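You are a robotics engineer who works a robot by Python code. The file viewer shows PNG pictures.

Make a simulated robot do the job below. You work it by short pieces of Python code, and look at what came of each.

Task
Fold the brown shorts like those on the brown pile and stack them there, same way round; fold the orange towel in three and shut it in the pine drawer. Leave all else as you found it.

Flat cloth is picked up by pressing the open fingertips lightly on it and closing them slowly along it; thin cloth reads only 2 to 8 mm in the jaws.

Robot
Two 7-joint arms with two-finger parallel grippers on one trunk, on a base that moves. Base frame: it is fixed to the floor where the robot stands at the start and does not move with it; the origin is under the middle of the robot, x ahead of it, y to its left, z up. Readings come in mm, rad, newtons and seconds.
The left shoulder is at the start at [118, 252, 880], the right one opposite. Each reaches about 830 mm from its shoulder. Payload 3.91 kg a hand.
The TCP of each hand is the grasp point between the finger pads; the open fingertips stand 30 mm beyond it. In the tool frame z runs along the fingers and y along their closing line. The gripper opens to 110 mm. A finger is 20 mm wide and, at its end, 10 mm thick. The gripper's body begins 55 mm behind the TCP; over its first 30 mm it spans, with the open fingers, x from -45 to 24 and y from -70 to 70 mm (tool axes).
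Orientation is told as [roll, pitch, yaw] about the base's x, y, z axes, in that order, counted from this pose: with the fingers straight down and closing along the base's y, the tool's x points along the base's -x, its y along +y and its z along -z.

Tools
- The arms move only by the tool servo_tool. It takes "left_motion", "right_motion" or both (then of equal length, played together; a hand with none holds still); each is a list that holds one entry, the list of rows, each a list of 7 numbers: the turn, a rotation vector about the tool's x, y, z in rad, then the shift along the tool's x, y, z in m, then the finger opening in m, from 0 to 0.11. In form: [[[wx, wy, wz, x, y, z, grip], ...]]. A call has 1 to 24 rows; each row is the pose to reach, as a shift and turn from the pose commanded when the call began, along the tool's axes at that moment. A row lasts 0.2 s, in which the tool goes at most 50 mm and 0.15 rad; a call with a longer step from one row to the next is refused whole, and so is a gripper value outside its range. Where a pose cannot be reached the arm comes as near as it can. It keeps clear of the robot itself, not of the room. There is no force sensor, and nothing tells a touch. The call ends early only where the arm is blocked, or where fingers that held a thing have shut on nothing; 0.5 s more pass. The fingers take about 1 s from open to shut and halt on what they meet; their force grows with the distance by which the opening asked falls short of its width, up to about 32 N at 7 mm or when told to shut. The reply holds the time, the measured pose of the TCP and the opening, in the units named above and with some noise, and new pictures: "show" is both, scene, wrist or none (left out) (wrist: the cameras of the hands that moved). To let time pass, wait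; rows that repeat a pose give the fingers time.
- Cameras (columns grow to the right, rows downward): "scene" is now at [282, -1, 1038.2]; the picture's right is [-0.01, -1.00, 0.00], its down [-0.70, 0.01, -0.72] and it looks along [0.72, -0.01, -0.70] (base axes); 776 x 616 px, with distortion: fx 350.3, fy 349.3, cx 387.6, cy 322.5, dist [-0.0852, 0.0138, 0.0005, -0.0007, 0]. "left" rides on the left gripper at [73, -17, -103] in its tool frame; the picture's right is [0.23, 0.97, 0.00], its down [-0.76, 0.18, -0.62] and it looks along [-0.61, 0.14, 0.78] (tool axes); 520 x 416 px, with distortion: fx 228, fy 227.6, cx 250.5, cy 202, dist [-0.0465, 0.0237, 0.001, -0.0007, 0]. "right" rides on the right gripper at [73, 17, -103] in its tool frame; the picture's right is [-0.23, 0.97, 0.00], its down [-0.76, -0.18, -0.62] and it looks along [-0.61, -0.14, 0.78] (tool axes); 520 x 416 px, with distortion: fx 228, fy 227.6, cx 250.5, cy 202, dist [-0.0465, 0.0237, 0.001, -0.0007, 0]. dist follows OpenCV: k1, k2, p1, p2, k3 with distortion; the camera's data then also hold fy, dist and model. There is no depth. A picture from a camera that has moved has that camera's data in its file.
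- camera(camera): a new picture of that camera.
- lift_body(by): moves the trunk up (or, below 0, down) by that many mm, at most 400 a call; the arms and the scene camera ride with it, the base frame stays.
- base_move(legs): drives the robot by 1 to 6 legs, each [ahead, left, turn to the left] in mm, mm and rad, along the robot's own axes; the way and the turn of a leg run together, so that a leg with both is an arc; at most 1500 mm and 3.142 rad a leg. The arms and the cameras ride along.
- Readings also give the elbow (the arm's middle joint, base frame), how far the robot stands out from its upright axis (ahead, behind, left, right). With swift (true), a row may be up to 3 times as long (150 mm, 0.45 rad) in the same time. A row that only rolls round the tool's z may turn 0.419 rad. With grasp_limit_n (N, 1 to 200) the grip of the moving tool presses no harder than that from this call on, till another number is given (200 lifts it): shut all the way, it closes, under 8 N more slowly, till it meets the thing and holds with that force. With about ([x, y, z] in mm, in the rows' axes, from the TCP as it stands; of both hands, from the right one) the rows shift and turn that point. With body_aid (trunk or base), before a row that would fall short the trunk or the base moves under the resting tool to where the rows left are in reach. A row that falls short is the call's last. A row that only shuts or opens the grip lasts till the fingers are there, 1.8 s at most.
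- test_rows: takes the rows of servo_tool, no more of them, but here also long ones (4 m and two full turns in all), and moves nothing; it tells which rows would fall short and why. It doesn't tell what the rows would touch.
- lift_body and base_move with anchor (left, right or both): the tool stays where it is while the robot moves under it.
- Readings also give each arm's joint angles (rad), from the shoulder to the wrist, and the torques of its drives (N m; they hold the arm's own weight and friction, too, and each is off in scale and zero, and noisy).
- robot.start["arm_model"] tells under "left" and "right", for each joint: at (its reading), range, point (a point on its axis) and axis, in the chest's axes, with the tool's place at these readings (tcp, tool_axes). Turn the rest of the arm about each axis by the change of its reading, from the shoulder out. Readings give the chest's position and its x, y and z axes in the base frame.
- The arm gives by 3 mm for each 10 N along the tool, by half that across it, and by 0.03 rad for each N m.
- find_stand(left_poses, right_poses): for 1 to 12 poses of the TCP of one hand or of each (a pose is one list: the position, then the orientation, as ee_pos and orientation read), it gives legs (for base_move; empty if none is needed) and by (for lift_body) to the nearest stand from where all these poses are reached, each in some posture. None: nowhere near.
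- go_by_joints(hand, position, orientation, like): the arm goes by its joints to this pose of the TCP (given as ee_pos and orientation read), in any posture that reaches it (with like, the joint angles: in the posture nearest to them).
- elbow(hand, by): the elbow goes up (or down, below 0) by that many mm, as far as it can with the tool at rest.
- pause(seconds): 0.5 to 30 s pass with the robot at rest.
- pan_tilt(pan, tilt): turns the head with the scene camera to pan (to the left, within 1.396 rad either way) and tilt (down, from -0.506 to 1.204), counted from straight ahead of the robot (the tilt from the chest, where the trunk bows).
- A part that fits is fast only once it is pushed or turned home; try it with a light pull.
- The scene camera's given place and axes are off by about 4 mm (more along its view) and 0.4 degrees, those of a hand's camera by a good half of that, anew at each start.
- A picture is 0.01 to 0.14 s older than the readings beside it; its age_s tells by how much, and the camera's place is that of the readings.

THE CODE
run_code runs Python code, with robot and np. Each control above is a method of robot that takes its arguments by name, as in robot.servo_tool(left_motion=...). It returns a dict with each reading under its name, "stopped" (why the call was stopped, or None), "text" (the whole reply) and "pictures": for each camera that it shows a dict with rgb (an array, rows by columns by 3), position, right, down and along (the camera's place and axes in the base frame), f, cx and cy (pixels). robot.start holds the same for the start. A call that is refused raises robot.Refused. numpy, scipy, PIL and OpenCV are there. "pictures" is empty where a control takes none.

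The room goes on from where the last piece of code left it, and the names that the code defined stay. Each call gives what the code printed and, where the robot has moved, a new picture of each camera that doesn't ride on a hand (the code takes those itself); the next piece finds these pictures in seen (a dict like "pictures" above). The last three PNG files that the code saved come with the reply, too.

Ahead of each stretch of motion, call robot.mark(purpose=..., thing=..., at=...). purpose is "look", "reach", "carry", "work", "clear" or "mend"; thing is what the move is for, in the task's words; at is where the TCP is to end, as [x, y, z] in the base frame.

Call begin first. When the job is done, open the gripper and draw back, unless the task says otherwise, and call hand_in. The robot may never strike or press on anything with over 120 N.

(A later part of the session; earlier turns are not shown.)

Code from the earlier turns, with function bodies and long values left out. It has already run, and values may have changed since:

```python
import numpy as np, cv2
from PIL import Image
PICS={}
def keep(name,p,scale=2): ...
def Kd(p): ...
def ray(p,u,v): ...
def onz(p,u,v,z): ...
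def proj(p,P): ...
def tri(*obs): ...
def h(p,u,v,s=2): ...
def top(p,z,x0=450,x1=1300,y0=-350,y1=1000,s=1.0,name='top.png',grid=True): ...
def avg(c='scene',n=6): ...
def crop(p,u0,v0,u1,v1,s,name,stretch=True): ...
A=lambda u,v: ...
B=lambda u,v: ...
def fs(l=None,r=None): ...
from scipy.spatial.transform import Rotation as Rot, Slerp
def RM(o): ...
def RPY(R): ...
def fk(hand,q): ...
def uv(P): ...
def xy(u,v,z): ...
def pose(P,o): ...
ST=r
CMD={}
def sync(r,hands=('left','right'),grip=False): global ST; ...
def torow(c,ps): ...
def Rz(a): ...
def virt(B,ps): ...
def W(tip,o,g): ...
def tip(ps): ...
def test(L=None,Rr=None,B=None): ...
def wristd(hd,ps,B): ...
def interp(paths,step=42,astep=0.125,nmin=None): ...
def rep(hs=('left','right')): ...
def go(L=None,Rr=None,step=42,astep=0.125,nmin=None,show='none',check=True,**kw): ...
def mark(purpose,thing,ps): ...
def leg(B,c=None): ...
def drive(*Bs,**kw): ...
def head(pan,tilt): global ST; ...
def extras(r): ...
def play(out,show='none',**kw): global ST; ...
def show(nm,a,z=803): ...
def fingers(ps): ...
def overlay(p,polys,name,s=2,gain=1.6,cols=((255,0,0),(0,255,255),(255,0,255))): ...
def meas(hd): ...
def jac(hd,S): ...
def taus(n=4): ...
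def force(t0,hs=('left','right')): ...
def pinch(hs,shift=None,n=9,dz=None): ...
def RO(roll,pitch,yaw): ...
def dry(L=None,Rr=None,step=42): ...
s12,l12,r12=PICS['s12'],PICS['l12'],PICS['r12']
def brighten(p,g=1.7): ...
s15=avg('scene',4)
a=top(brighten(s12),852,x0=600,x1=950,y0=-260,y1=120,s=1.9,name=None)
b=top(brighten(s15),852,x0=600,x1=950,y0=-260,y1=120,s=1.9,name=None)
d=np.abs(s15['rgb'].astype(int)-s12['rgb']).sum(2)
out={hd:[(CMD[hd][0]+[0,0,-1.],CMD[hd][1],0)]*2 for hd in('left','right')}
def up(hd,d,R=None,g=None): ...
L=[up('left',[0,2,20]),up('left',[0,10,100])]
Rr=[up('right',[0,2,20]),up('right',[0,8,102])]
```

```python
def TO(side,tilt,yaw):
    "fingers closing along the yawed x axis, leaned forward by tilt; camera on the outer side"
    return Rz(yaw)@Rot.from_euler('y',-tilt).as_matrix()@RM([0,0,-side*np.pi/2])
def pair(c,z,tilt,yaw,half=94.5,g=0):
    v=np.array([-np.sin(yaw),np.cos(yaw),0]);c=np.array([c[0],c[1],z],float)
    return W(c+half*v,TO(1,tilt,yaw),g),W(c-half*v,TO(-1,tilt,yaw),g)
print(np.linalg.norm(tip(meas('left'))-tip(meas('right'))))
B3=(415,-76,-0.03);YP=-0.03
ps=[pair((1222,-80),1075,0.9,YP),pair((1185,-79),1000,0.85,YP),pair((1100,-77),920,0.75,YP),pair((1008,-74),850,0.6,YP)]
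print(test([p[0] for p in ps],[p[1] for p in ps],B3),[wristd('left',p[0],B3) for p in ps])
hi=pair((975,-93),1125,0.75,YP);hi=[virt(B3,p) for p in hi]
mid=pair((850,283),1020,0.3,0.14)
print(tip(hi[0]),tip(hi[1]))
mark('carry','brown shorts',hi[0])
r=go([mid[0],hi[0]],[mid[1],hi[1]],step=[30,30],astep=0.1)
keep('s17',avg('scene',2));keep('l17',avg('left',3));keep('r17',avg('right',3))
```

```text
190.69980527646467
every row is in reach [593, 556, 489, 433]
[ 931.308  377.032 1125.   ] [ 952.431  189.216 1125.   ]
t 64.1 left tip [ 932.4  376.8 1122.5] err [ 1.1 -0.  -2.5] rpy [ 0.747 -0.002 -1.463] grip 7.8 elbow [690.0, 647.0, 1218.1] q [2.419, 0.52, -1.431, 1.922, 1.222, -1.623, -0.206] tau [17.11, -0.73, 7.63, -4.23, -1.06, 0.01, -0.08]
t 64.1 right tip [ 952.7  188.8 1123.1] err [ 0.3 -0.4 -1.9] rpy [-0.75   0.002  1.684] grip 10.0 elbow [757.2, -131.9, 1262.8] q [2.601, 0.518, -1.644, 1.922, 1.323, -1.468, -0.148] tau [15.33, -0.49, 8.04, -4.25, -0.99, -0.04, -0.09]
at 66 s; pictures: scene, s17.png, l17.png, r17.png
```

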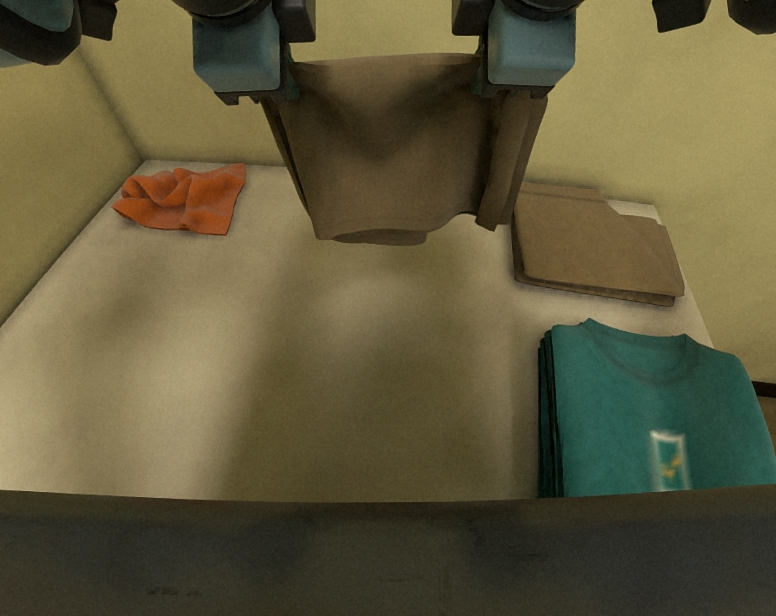

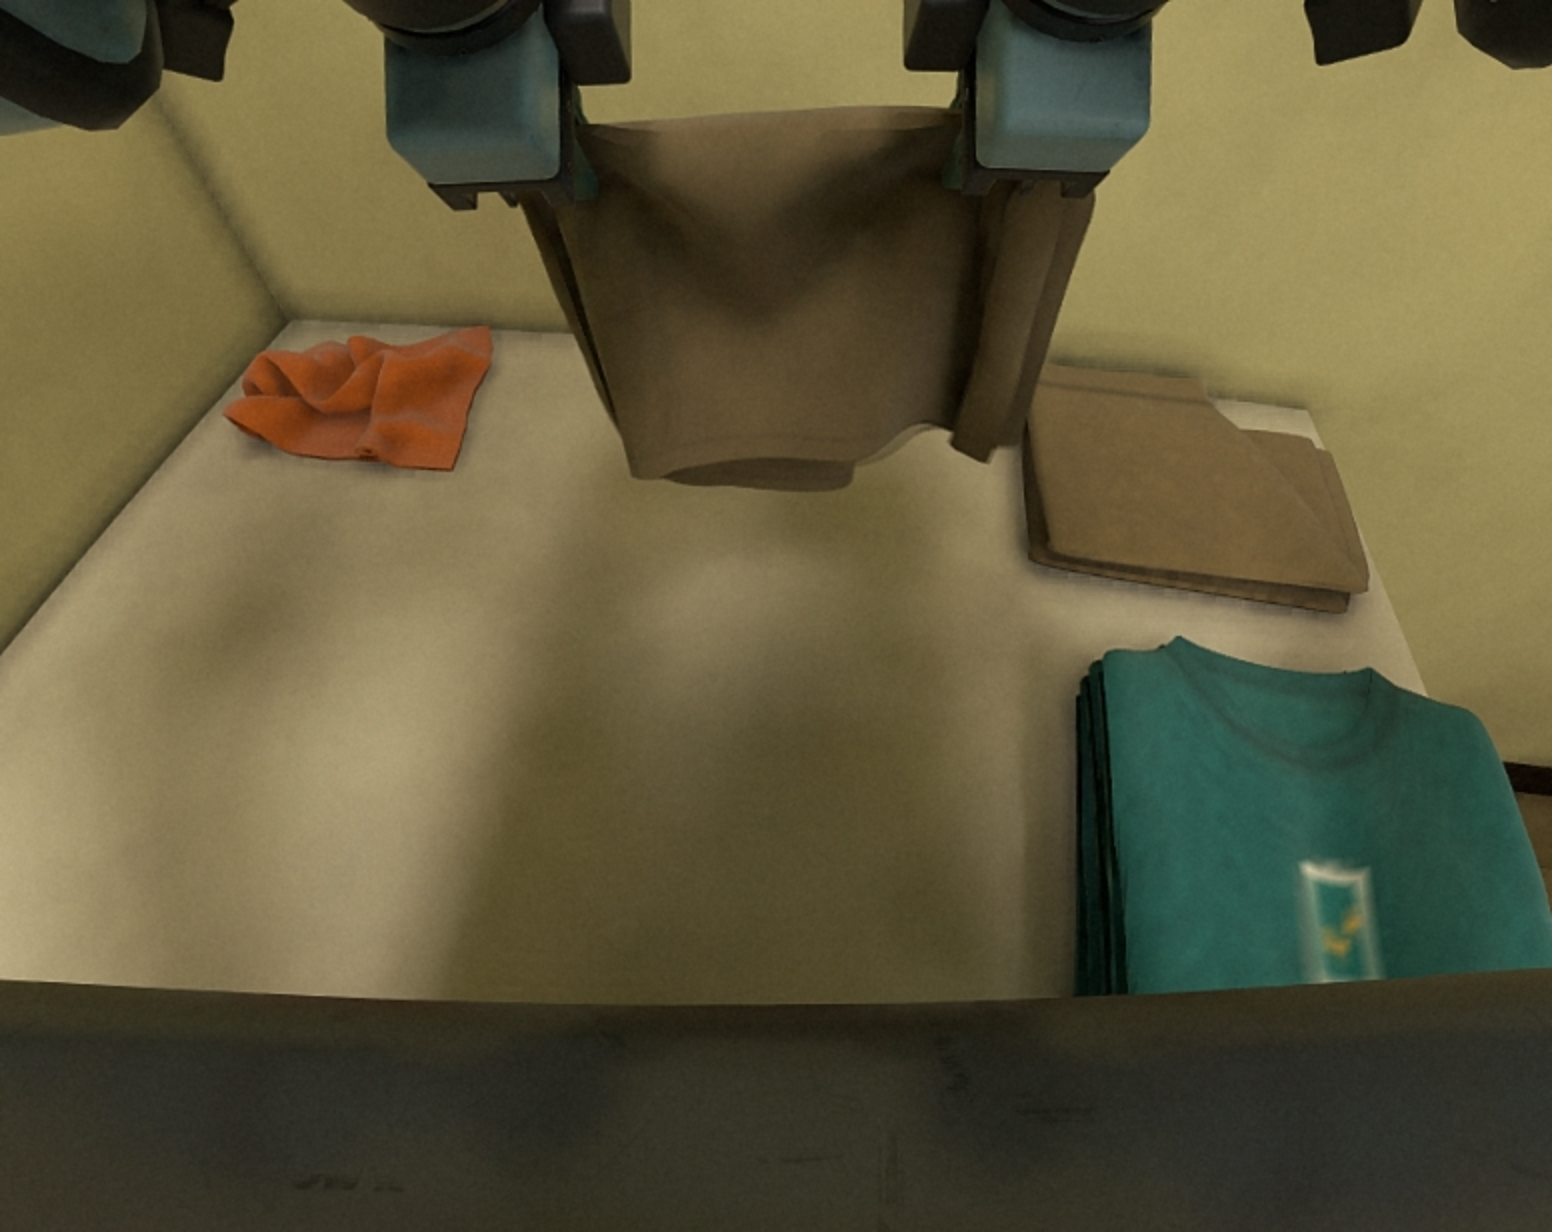

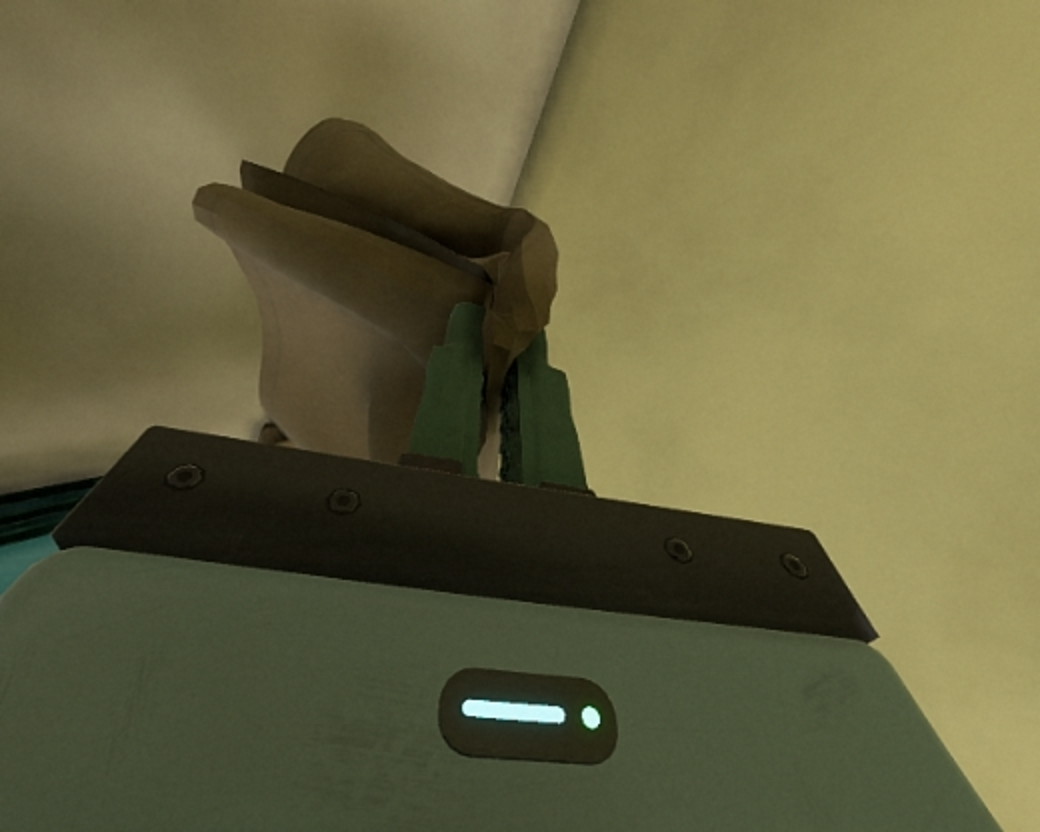

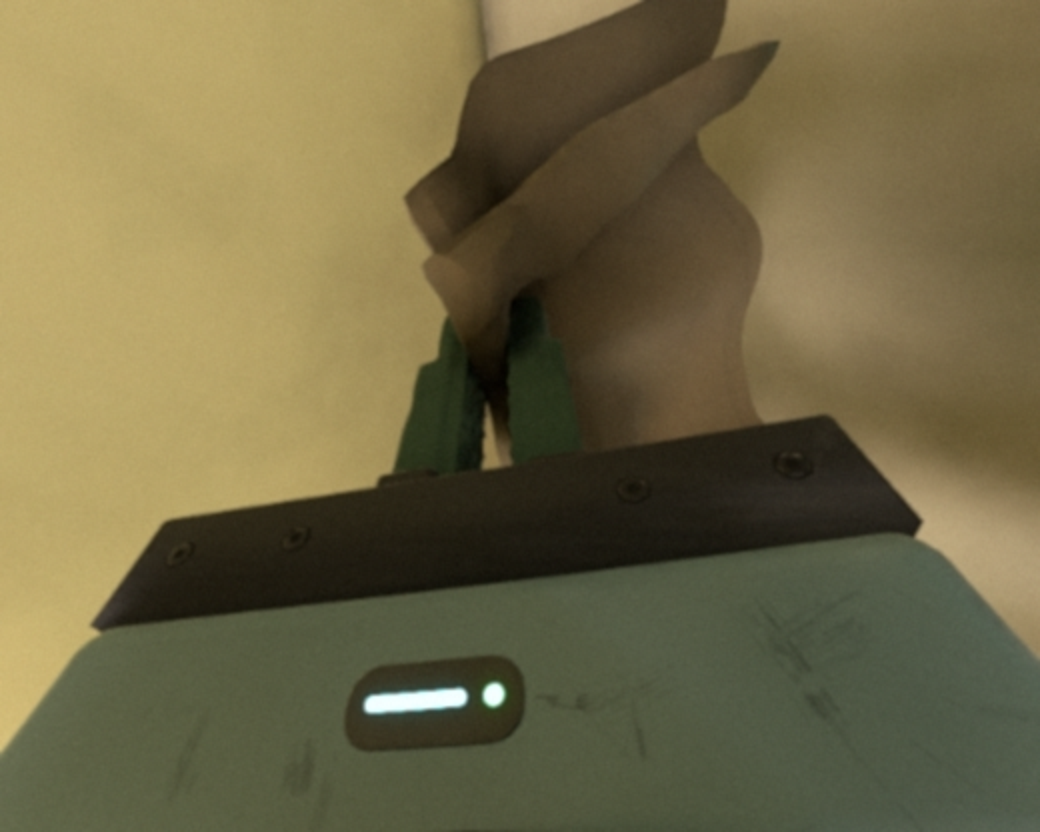

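```python
s17,l17,r17=PICS['s17'],PICS['l17'],PICS['r17']
print('near hem L',tri(h(s17,634,477),h(l17,195,205)))
print('near hem R',tri(h(s17,990,462),h(r17,778,42)))
o,d=ray(*h(l17,335,118));
for z in(910,900,890,880): print(z,o+d*(z-o[2])/d[2], onz(*h(s17,800,491),z))
mark('carry','brown shorts',pair((975,-93),1125,0.75,YP)[0])
r=drive(B3)
keep('s18',avg('scene',2));keep('l18',avg('left',3));keep('r18',avg('right',3))
```

```text
near hem L (array([885.415, 360.853, 964.626]), [3.1, 3.1])
near hem R (array([938.264, 137.547, 949.092]), [0.7, 0.7])
910 [979.202 399.624 910.   ] [936.026 263.302 910.   ]
900 [984.457 398.322 900.   ] [946.082 263.941 900.   ]
890 [989.711 397.02  890.   ] [956.139 264.58  890.   ]
880 [994.966 395.718 880.   ] [966.196 265.219 880.   ]
base [413.4, -76.2, -0.028] dt 5.6 None [] chest [464.4, -78.7, 1121.4] out [570.0, 300.0, 450.0, 450.0]
t 69.7 left tip [ 979.7    1.8 1122.2] err [0. 0. 0.] rpy [ 0.747 -0.002 -1.602] grip 7.8 elbow [777.0, 304.1, 1218.0] q [2.419, 0.52, -1.431, 1.922, 1.222, -1.623, -0.204] tau [17.08, -0.5, 7.63, -3.61, -0.87, -0.27, -0.04]
t 69.7 right tip [ 973.  -186.7 1122.7] err [0. 0. 0.] rpy [-0.751  0.002  1.543] grip 10.0 elbow [734.0, -477.0, 1262.9] q [2.601, 0.518, -1.644, 1.922, 1.323, -1.468, -0.148] tau [15.71, 0.0, 8.17, -4.26, -1.05, 0.09, -0.1]
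at 71 s; pictures: scene, s18.png, l18.png, r18.png
```

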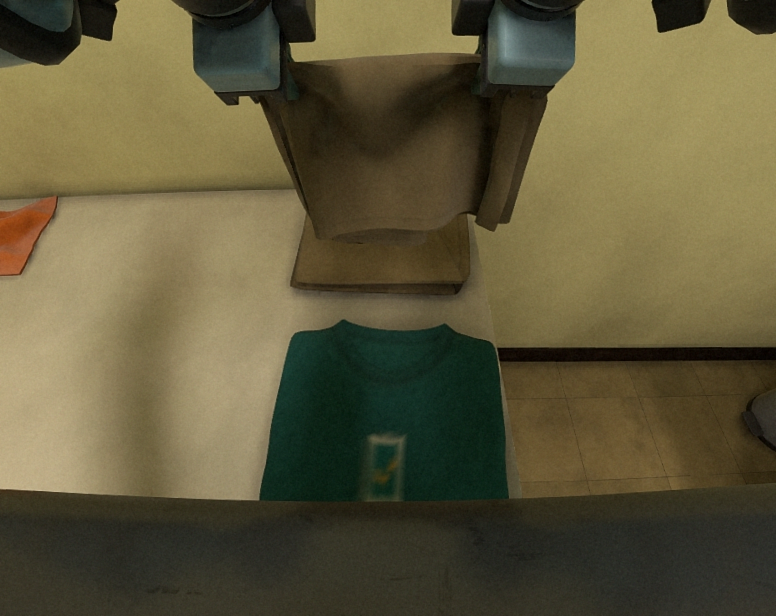

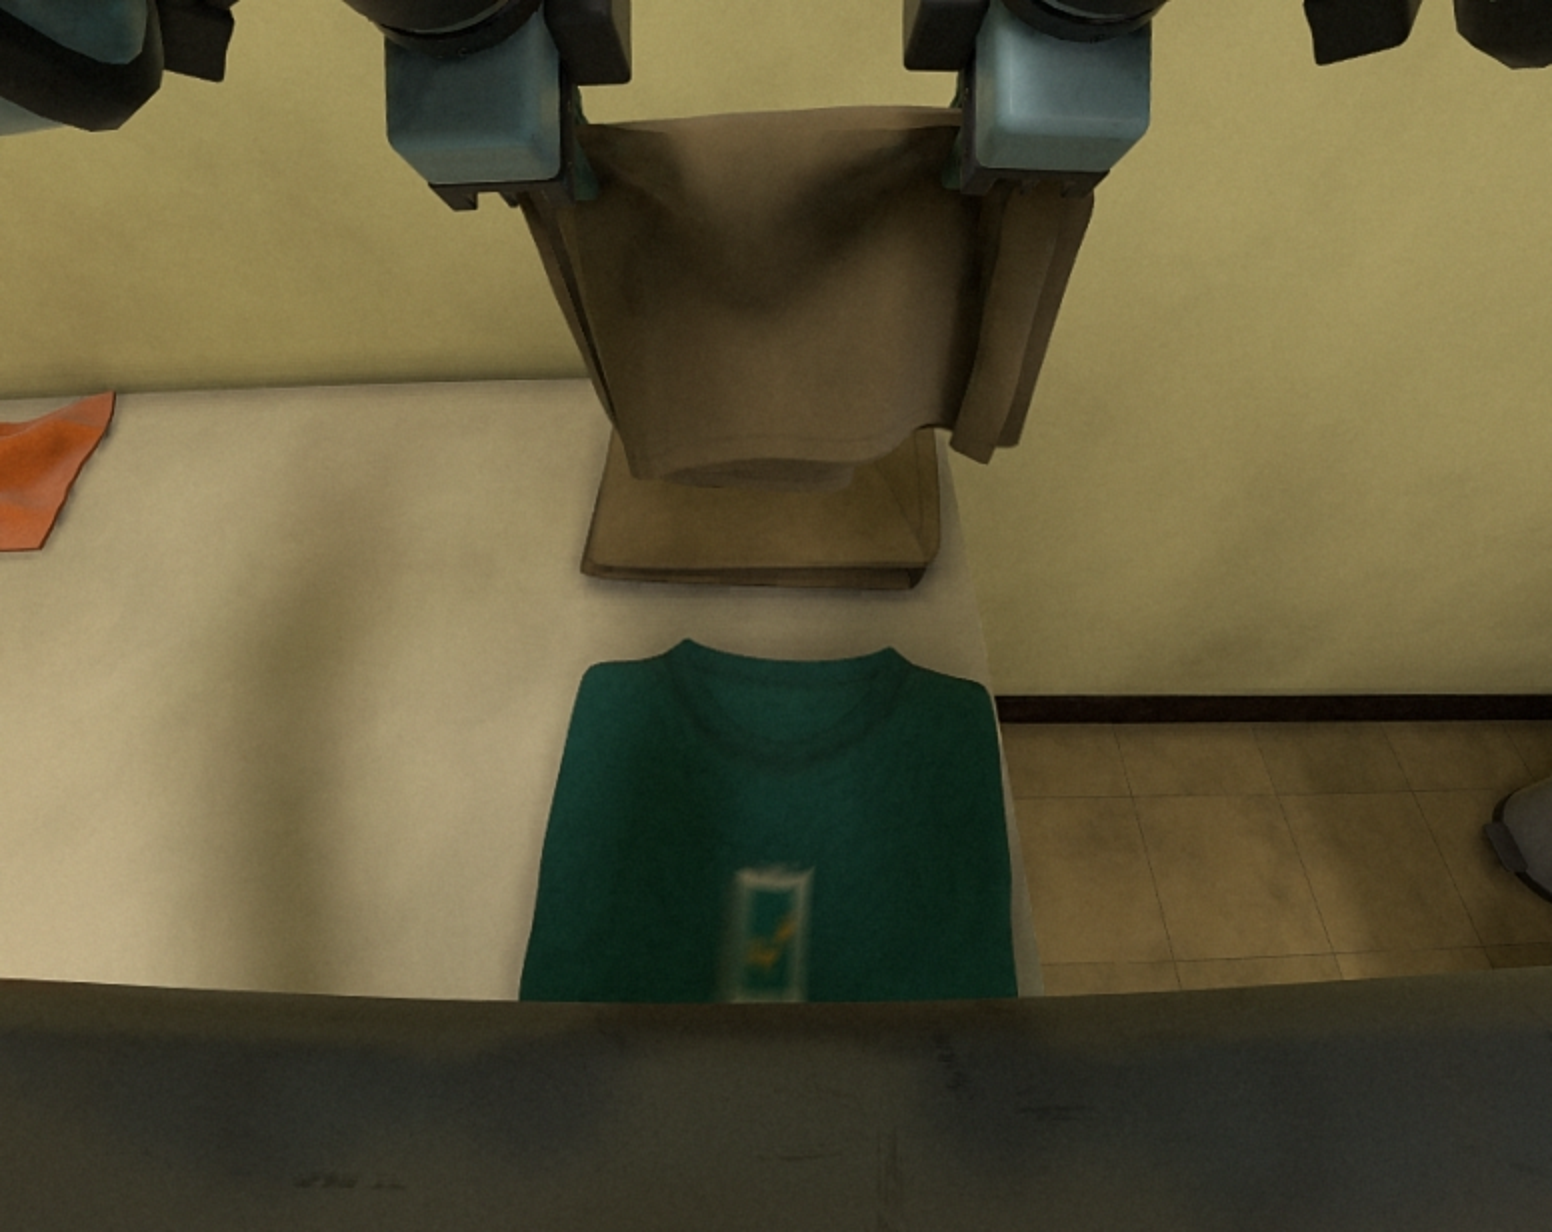

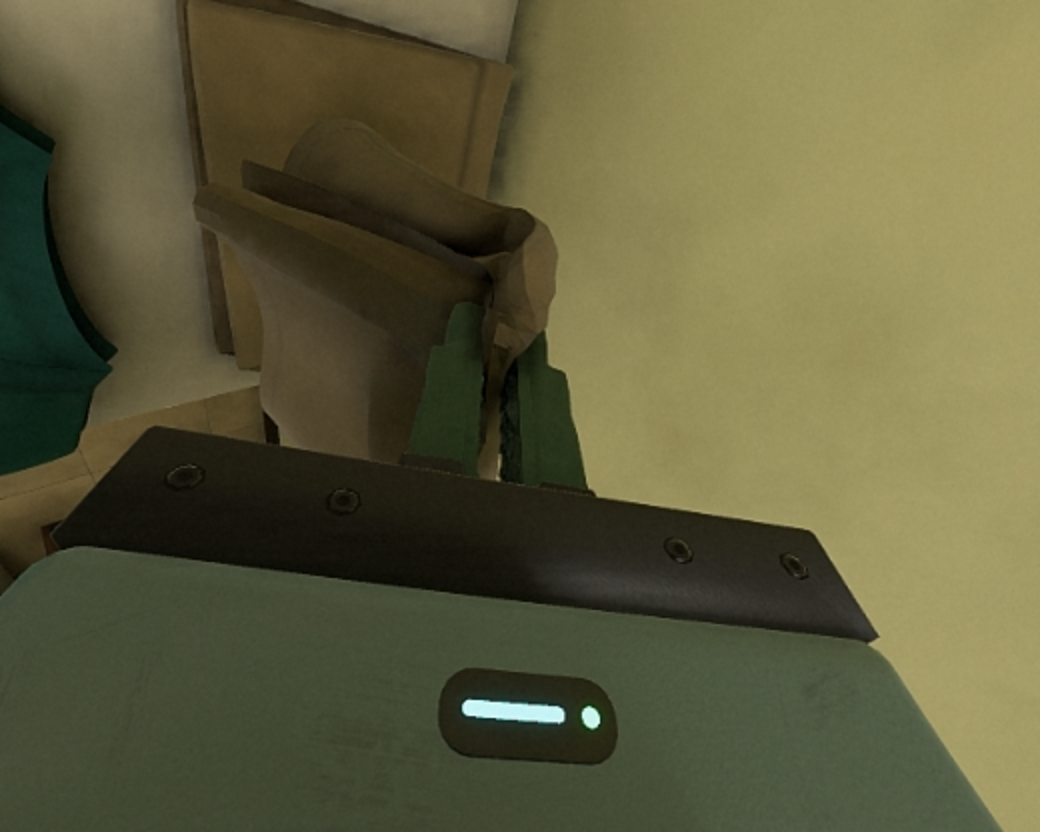

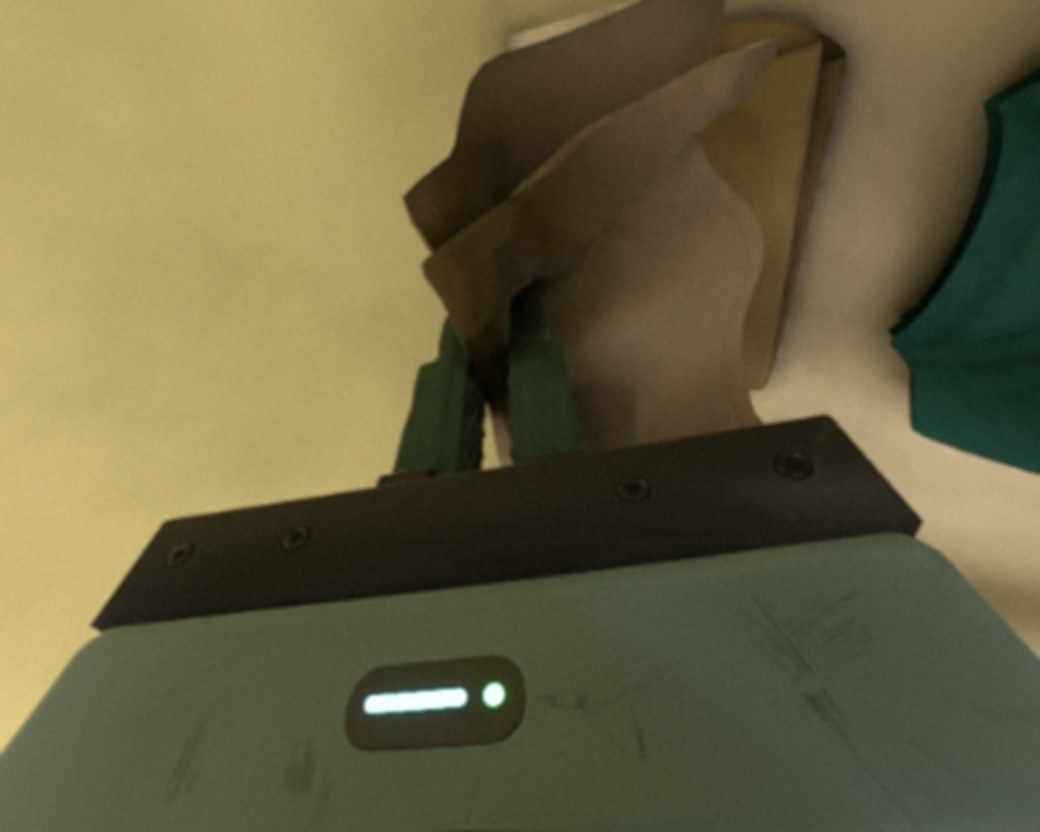

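```python
def lay(x,hh,tilt,g=0,half=94.5): return pair((x,-75-0.03*(x-1000)),830+hh,tilt,YP,half,g)
ps=[lay(1130,272,0.85),lay(1205,250,0.9),lay(1211,232,0.9),lay(1206,212,0.9),lay(1182,180,0.88),lay(1145,162,0.85)]
mark('carry','brown shorts',lay(1000,22,0.6)[0])
r=go([p[0] for p in ps],[p[1] for p in ps],step=[32,22,9,10,16,18])
keep('s19',avg('scene',2));keep('l19',avg('left',3));keep('r19',avg('right',3))
```

```text
t 75.5 left tip [1147.    15.5  992.9] err [-0.7  0.4  1. ] rpy [ 0.846 -0.002 -1.599] grip 7.8 elbow [806.9, 275.0, 1131.0] q [2.136, 0.426, -1.581, 1.461, 0.86, -1.19, -0.389] tau [21.64, -0.07, 7.99, -2.03, -0.69, 0.02, -0.07]
t 75.5 right tip [1141.7 -173.8  992.1] err [-0.5  0.   0.1] rpy [-0.852  0.002  1.541] grip 10.0 elbow [791.9, -413.9, 1172.9] q [2.286, 0.311, -1.813, 1.401, 0.972, -1.094, -0.251] tau [20.14, -0.16, 8.29, -2.6, -0.92, 0.11, -0.09]
at 76 s; pictures: scene, s19.png, l19.png, r19.png
```

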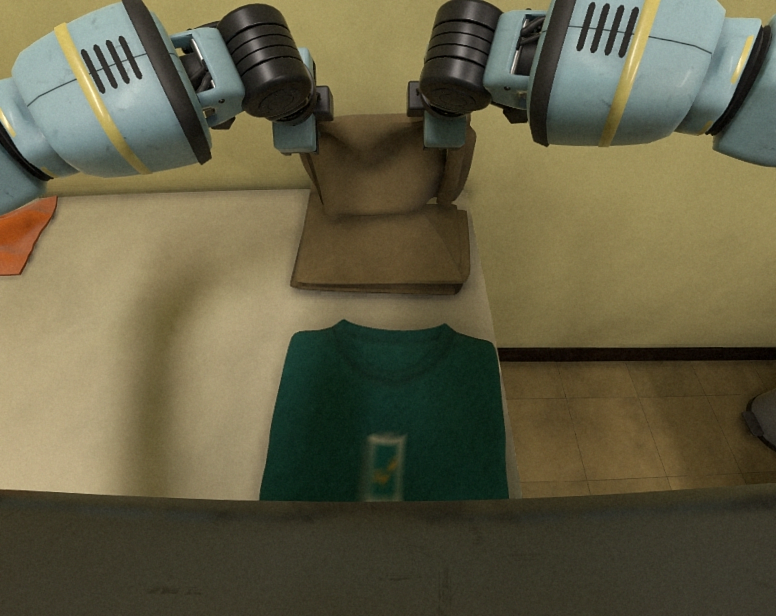

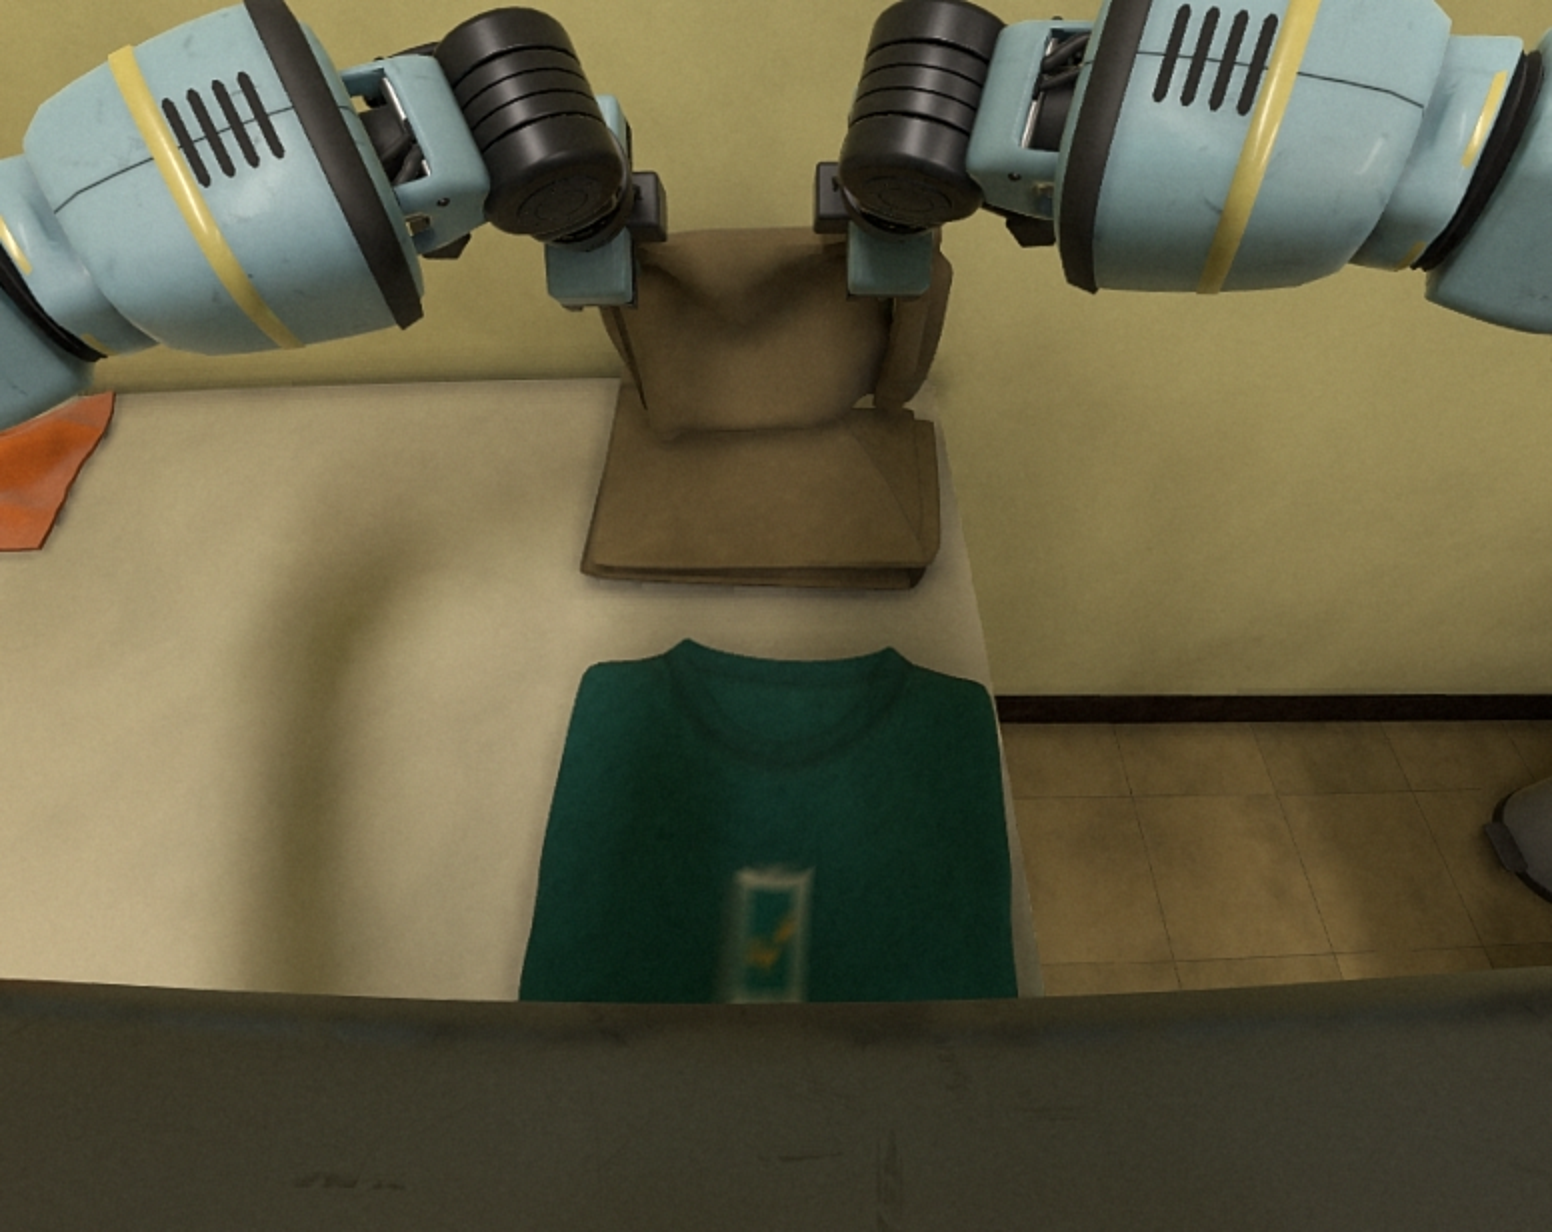

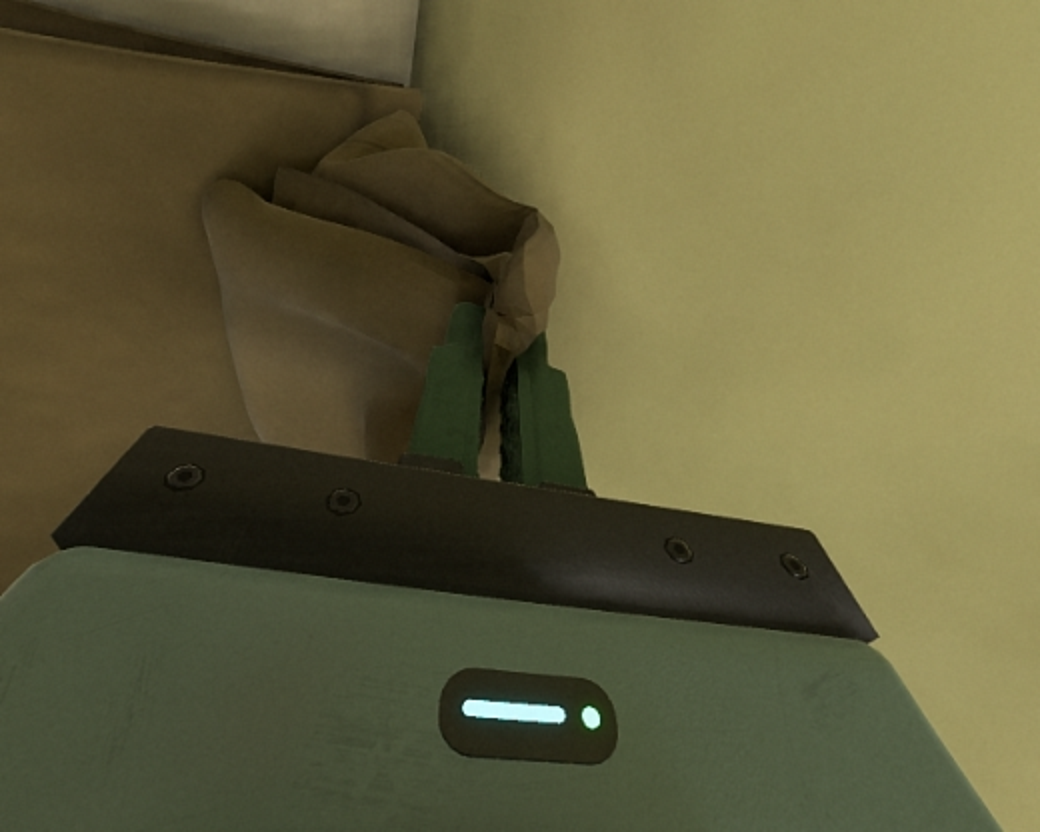

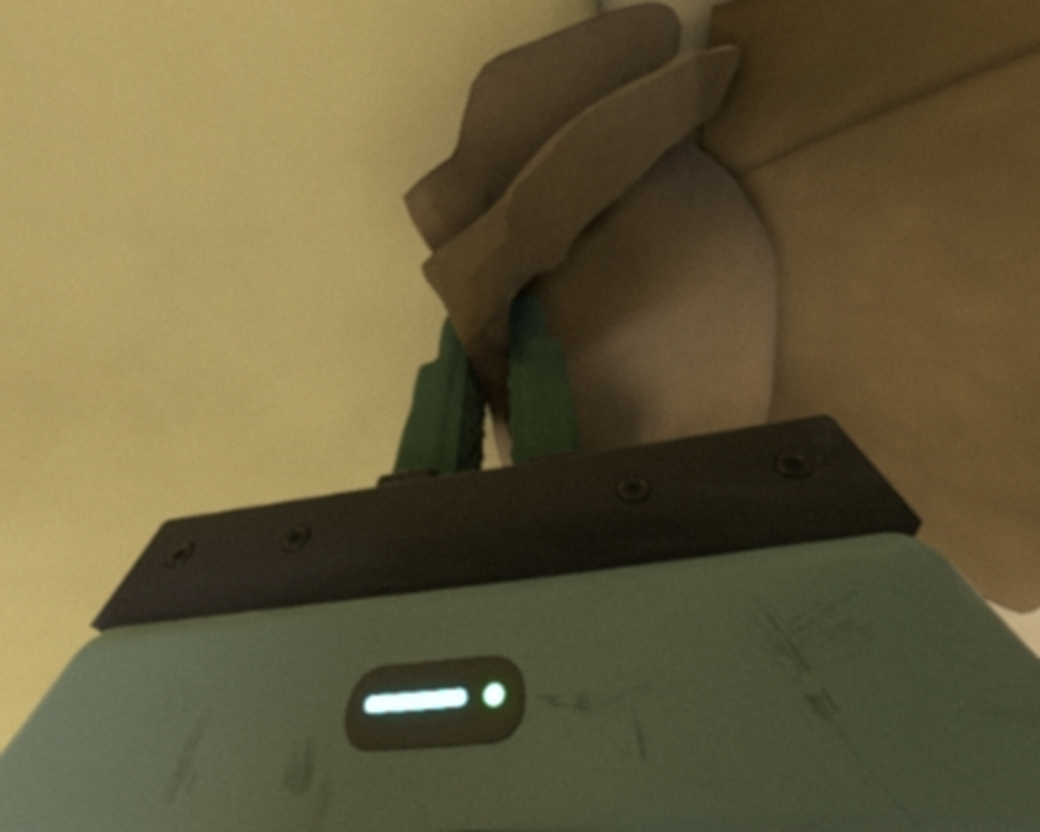

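```python
ps=[lay(1112,145,0.82),lay(1080,118,0.78),lay(1055,92,0.74)]
r=go([p[0] for p in ps],[p[1] for p in ps],step=[16,18,18])
keep('s20',avg('scene',2));keep('l20',avg('left',3));keep('r20',avg('right',3))
```

```text
t 77.4 left tip [1056.9   18.   923. ] err [-1.   0.2  0.9] rpy [ 0.742 -0.003 -1.597] grip 7.8 elbow [794.2, 309.0, 1104.0] q [2.063, 0.538, -1.627, 1.796, 0.819, -1.318, -0.188] tau [19.23, -0.35, 8.6, -1.56, -0.65, -0.23, -0.06]
t 77.4 right tip [1051.8 -171.   922.1] err [-0.3  0.1  0.1] rpy [-0.74   0.002  1.544] grip 10.0 elbow [786.1, -442.9, 1154.9] q [2.244, 0.401, -1.859, 1.737, 0.923, -1.21, -0.037] tau [18.83, 0.18, 8.53, -1.71, -0.82, -0.19, -0.08]
at 78 s; pictures: scene, s20.png, l20.png, r20.png
```

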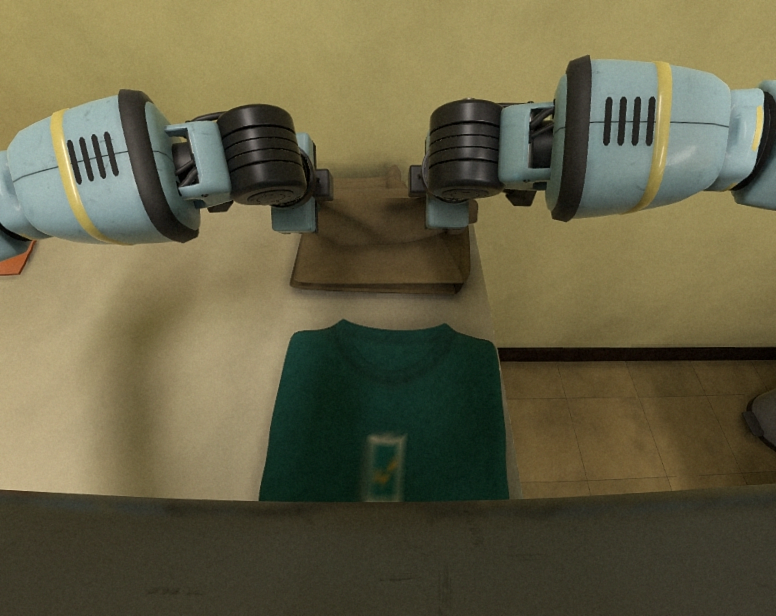

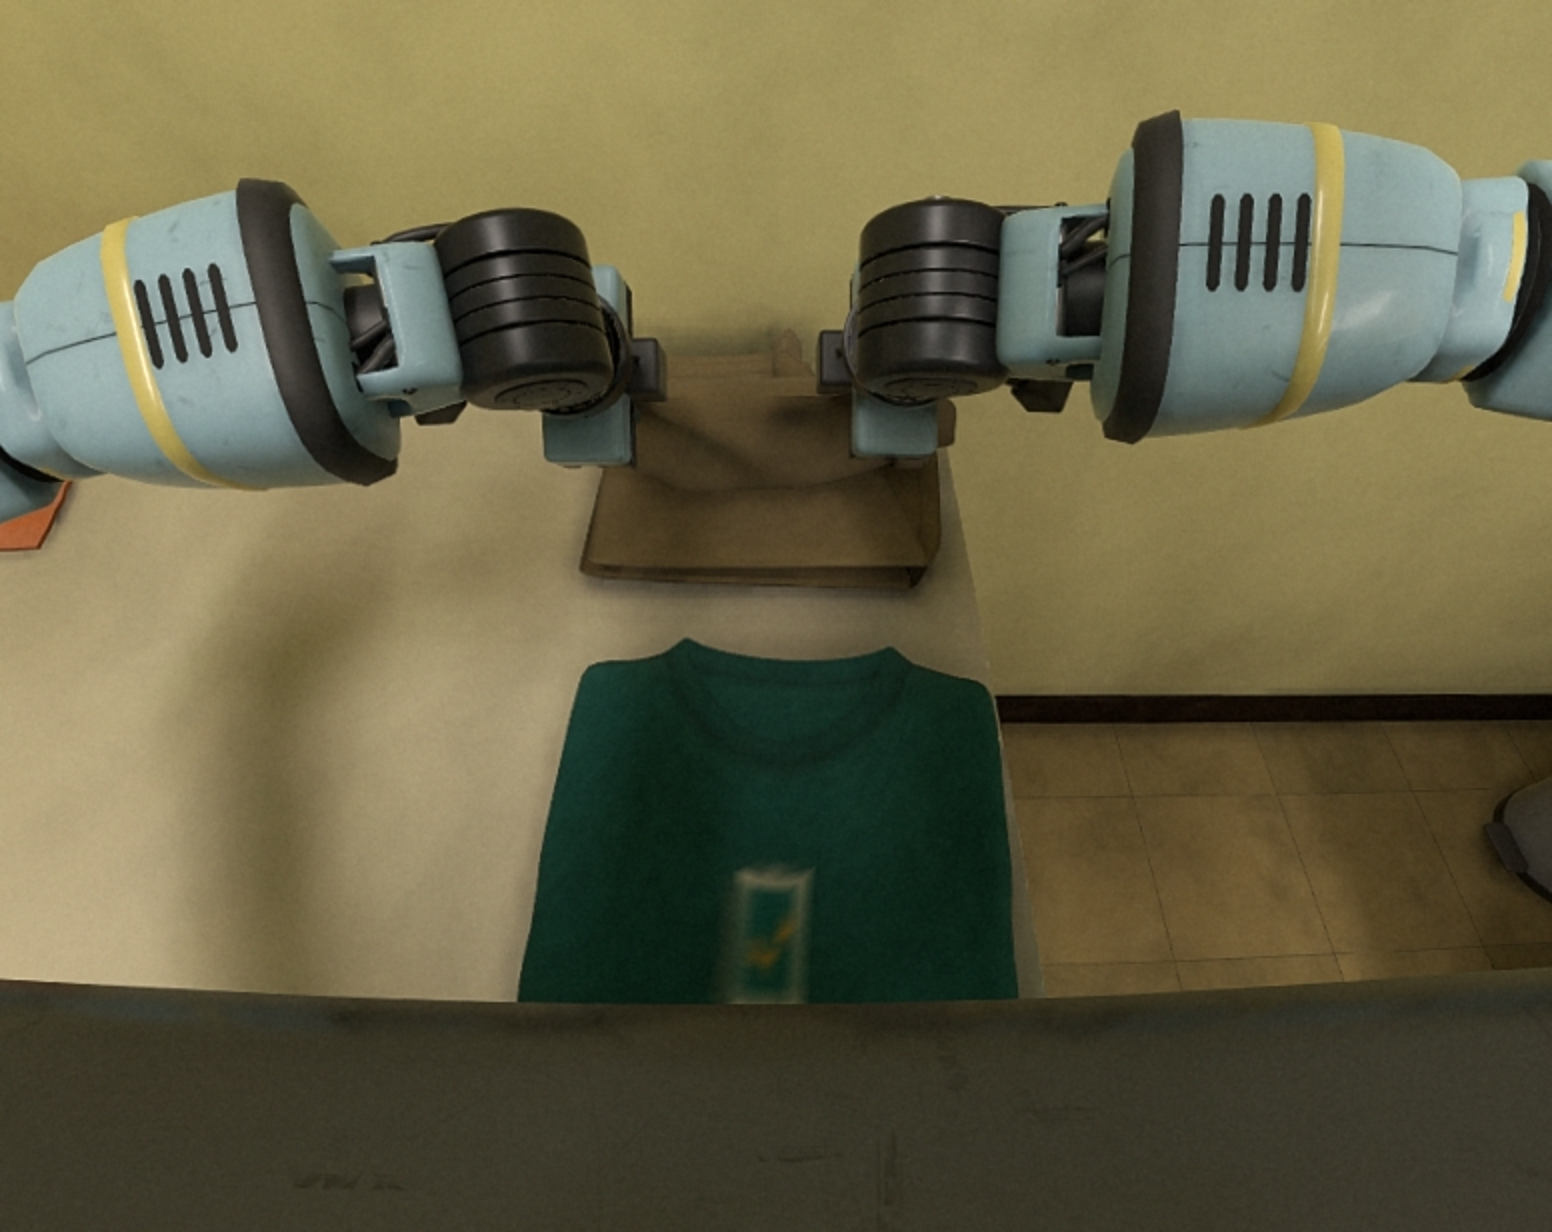

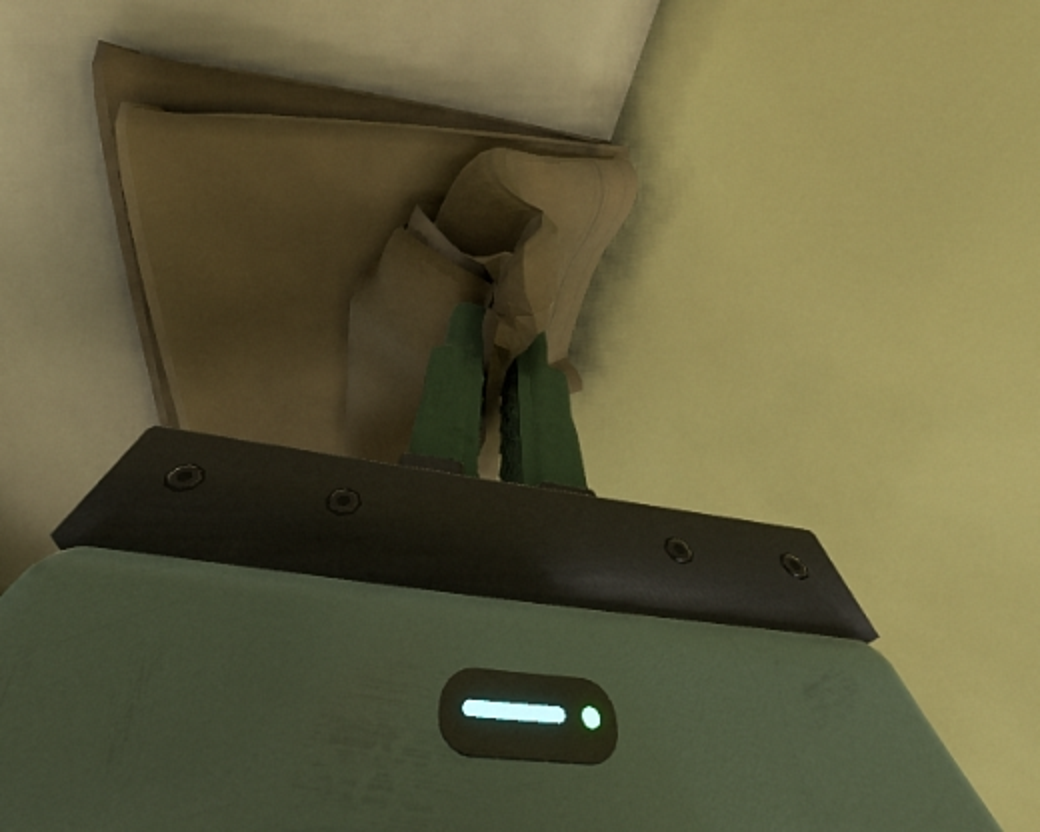

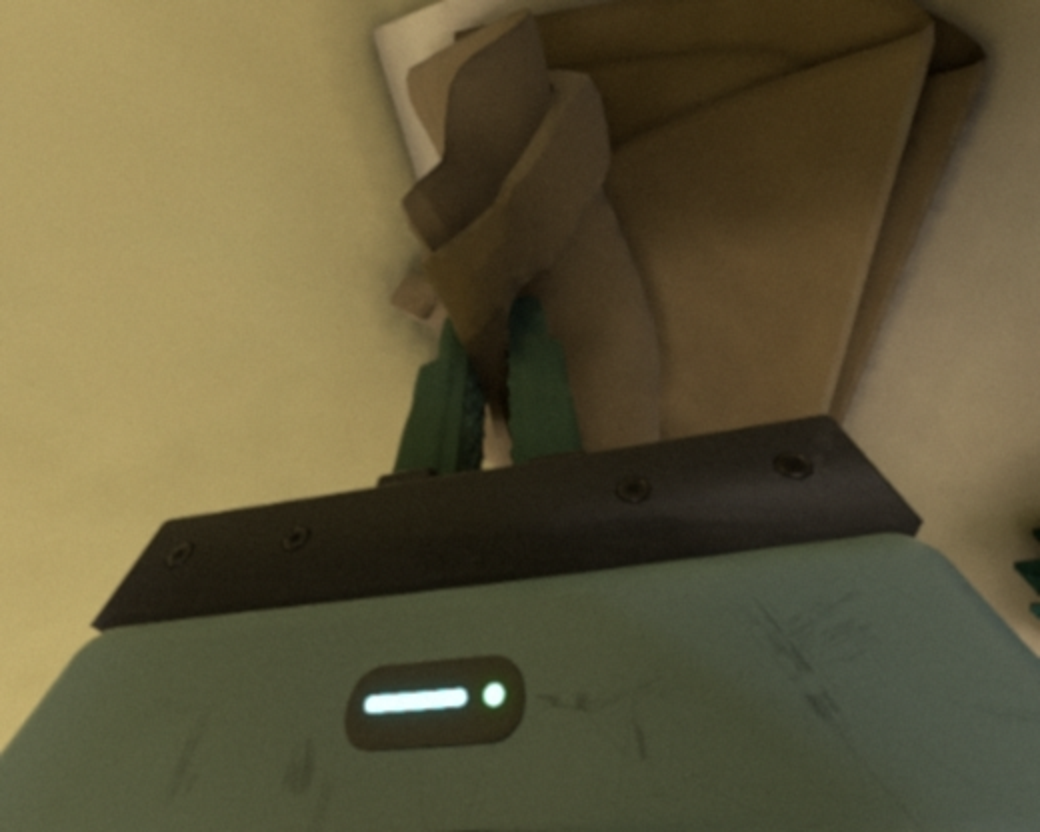

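```python
ps=[lay(1024,62,0.72),lay(1004,38,0.7),lay(997,26,0.7)]
r=go([p[0] for p in ps],[p[1] for p in ps],step=[18,14,8])
keep('s21',avg('scene',2));keep('l21',avg('left',3));keep('r21',avg('right',3))
```

```text
t 79.3 left tip [999.   19.7 857.9] err [-0.9  0.1  1.9] rpy [ 0.704  0.    -1.599] grip 7.8 elbow [786.1, 320.9, 1072.1] q [1.958, 0.574, -1.698, 1.963, 0.693, -1.36, -0.035] tau [17.28, 1.0, 8.16, 0.35, -0.57, -0.41, -0.02]
t 79.3 right tip [ 993.4 -169.6  856.4] err [-0.7 -0.1  0.5] rpy [-0.698  0.005  1.538] grip 10.0 elbow [786.0, -450.1, 1120.9] q [2.138, 0.422, -1.908, 1.899, 0.791, -1.279, 0.134] tau [17.24, -0.68, 8.14, -0.7, -0.77, -0.18, -0.08]
at 79 s; pictures: scene, s21.png, l21.png, r21.png
```

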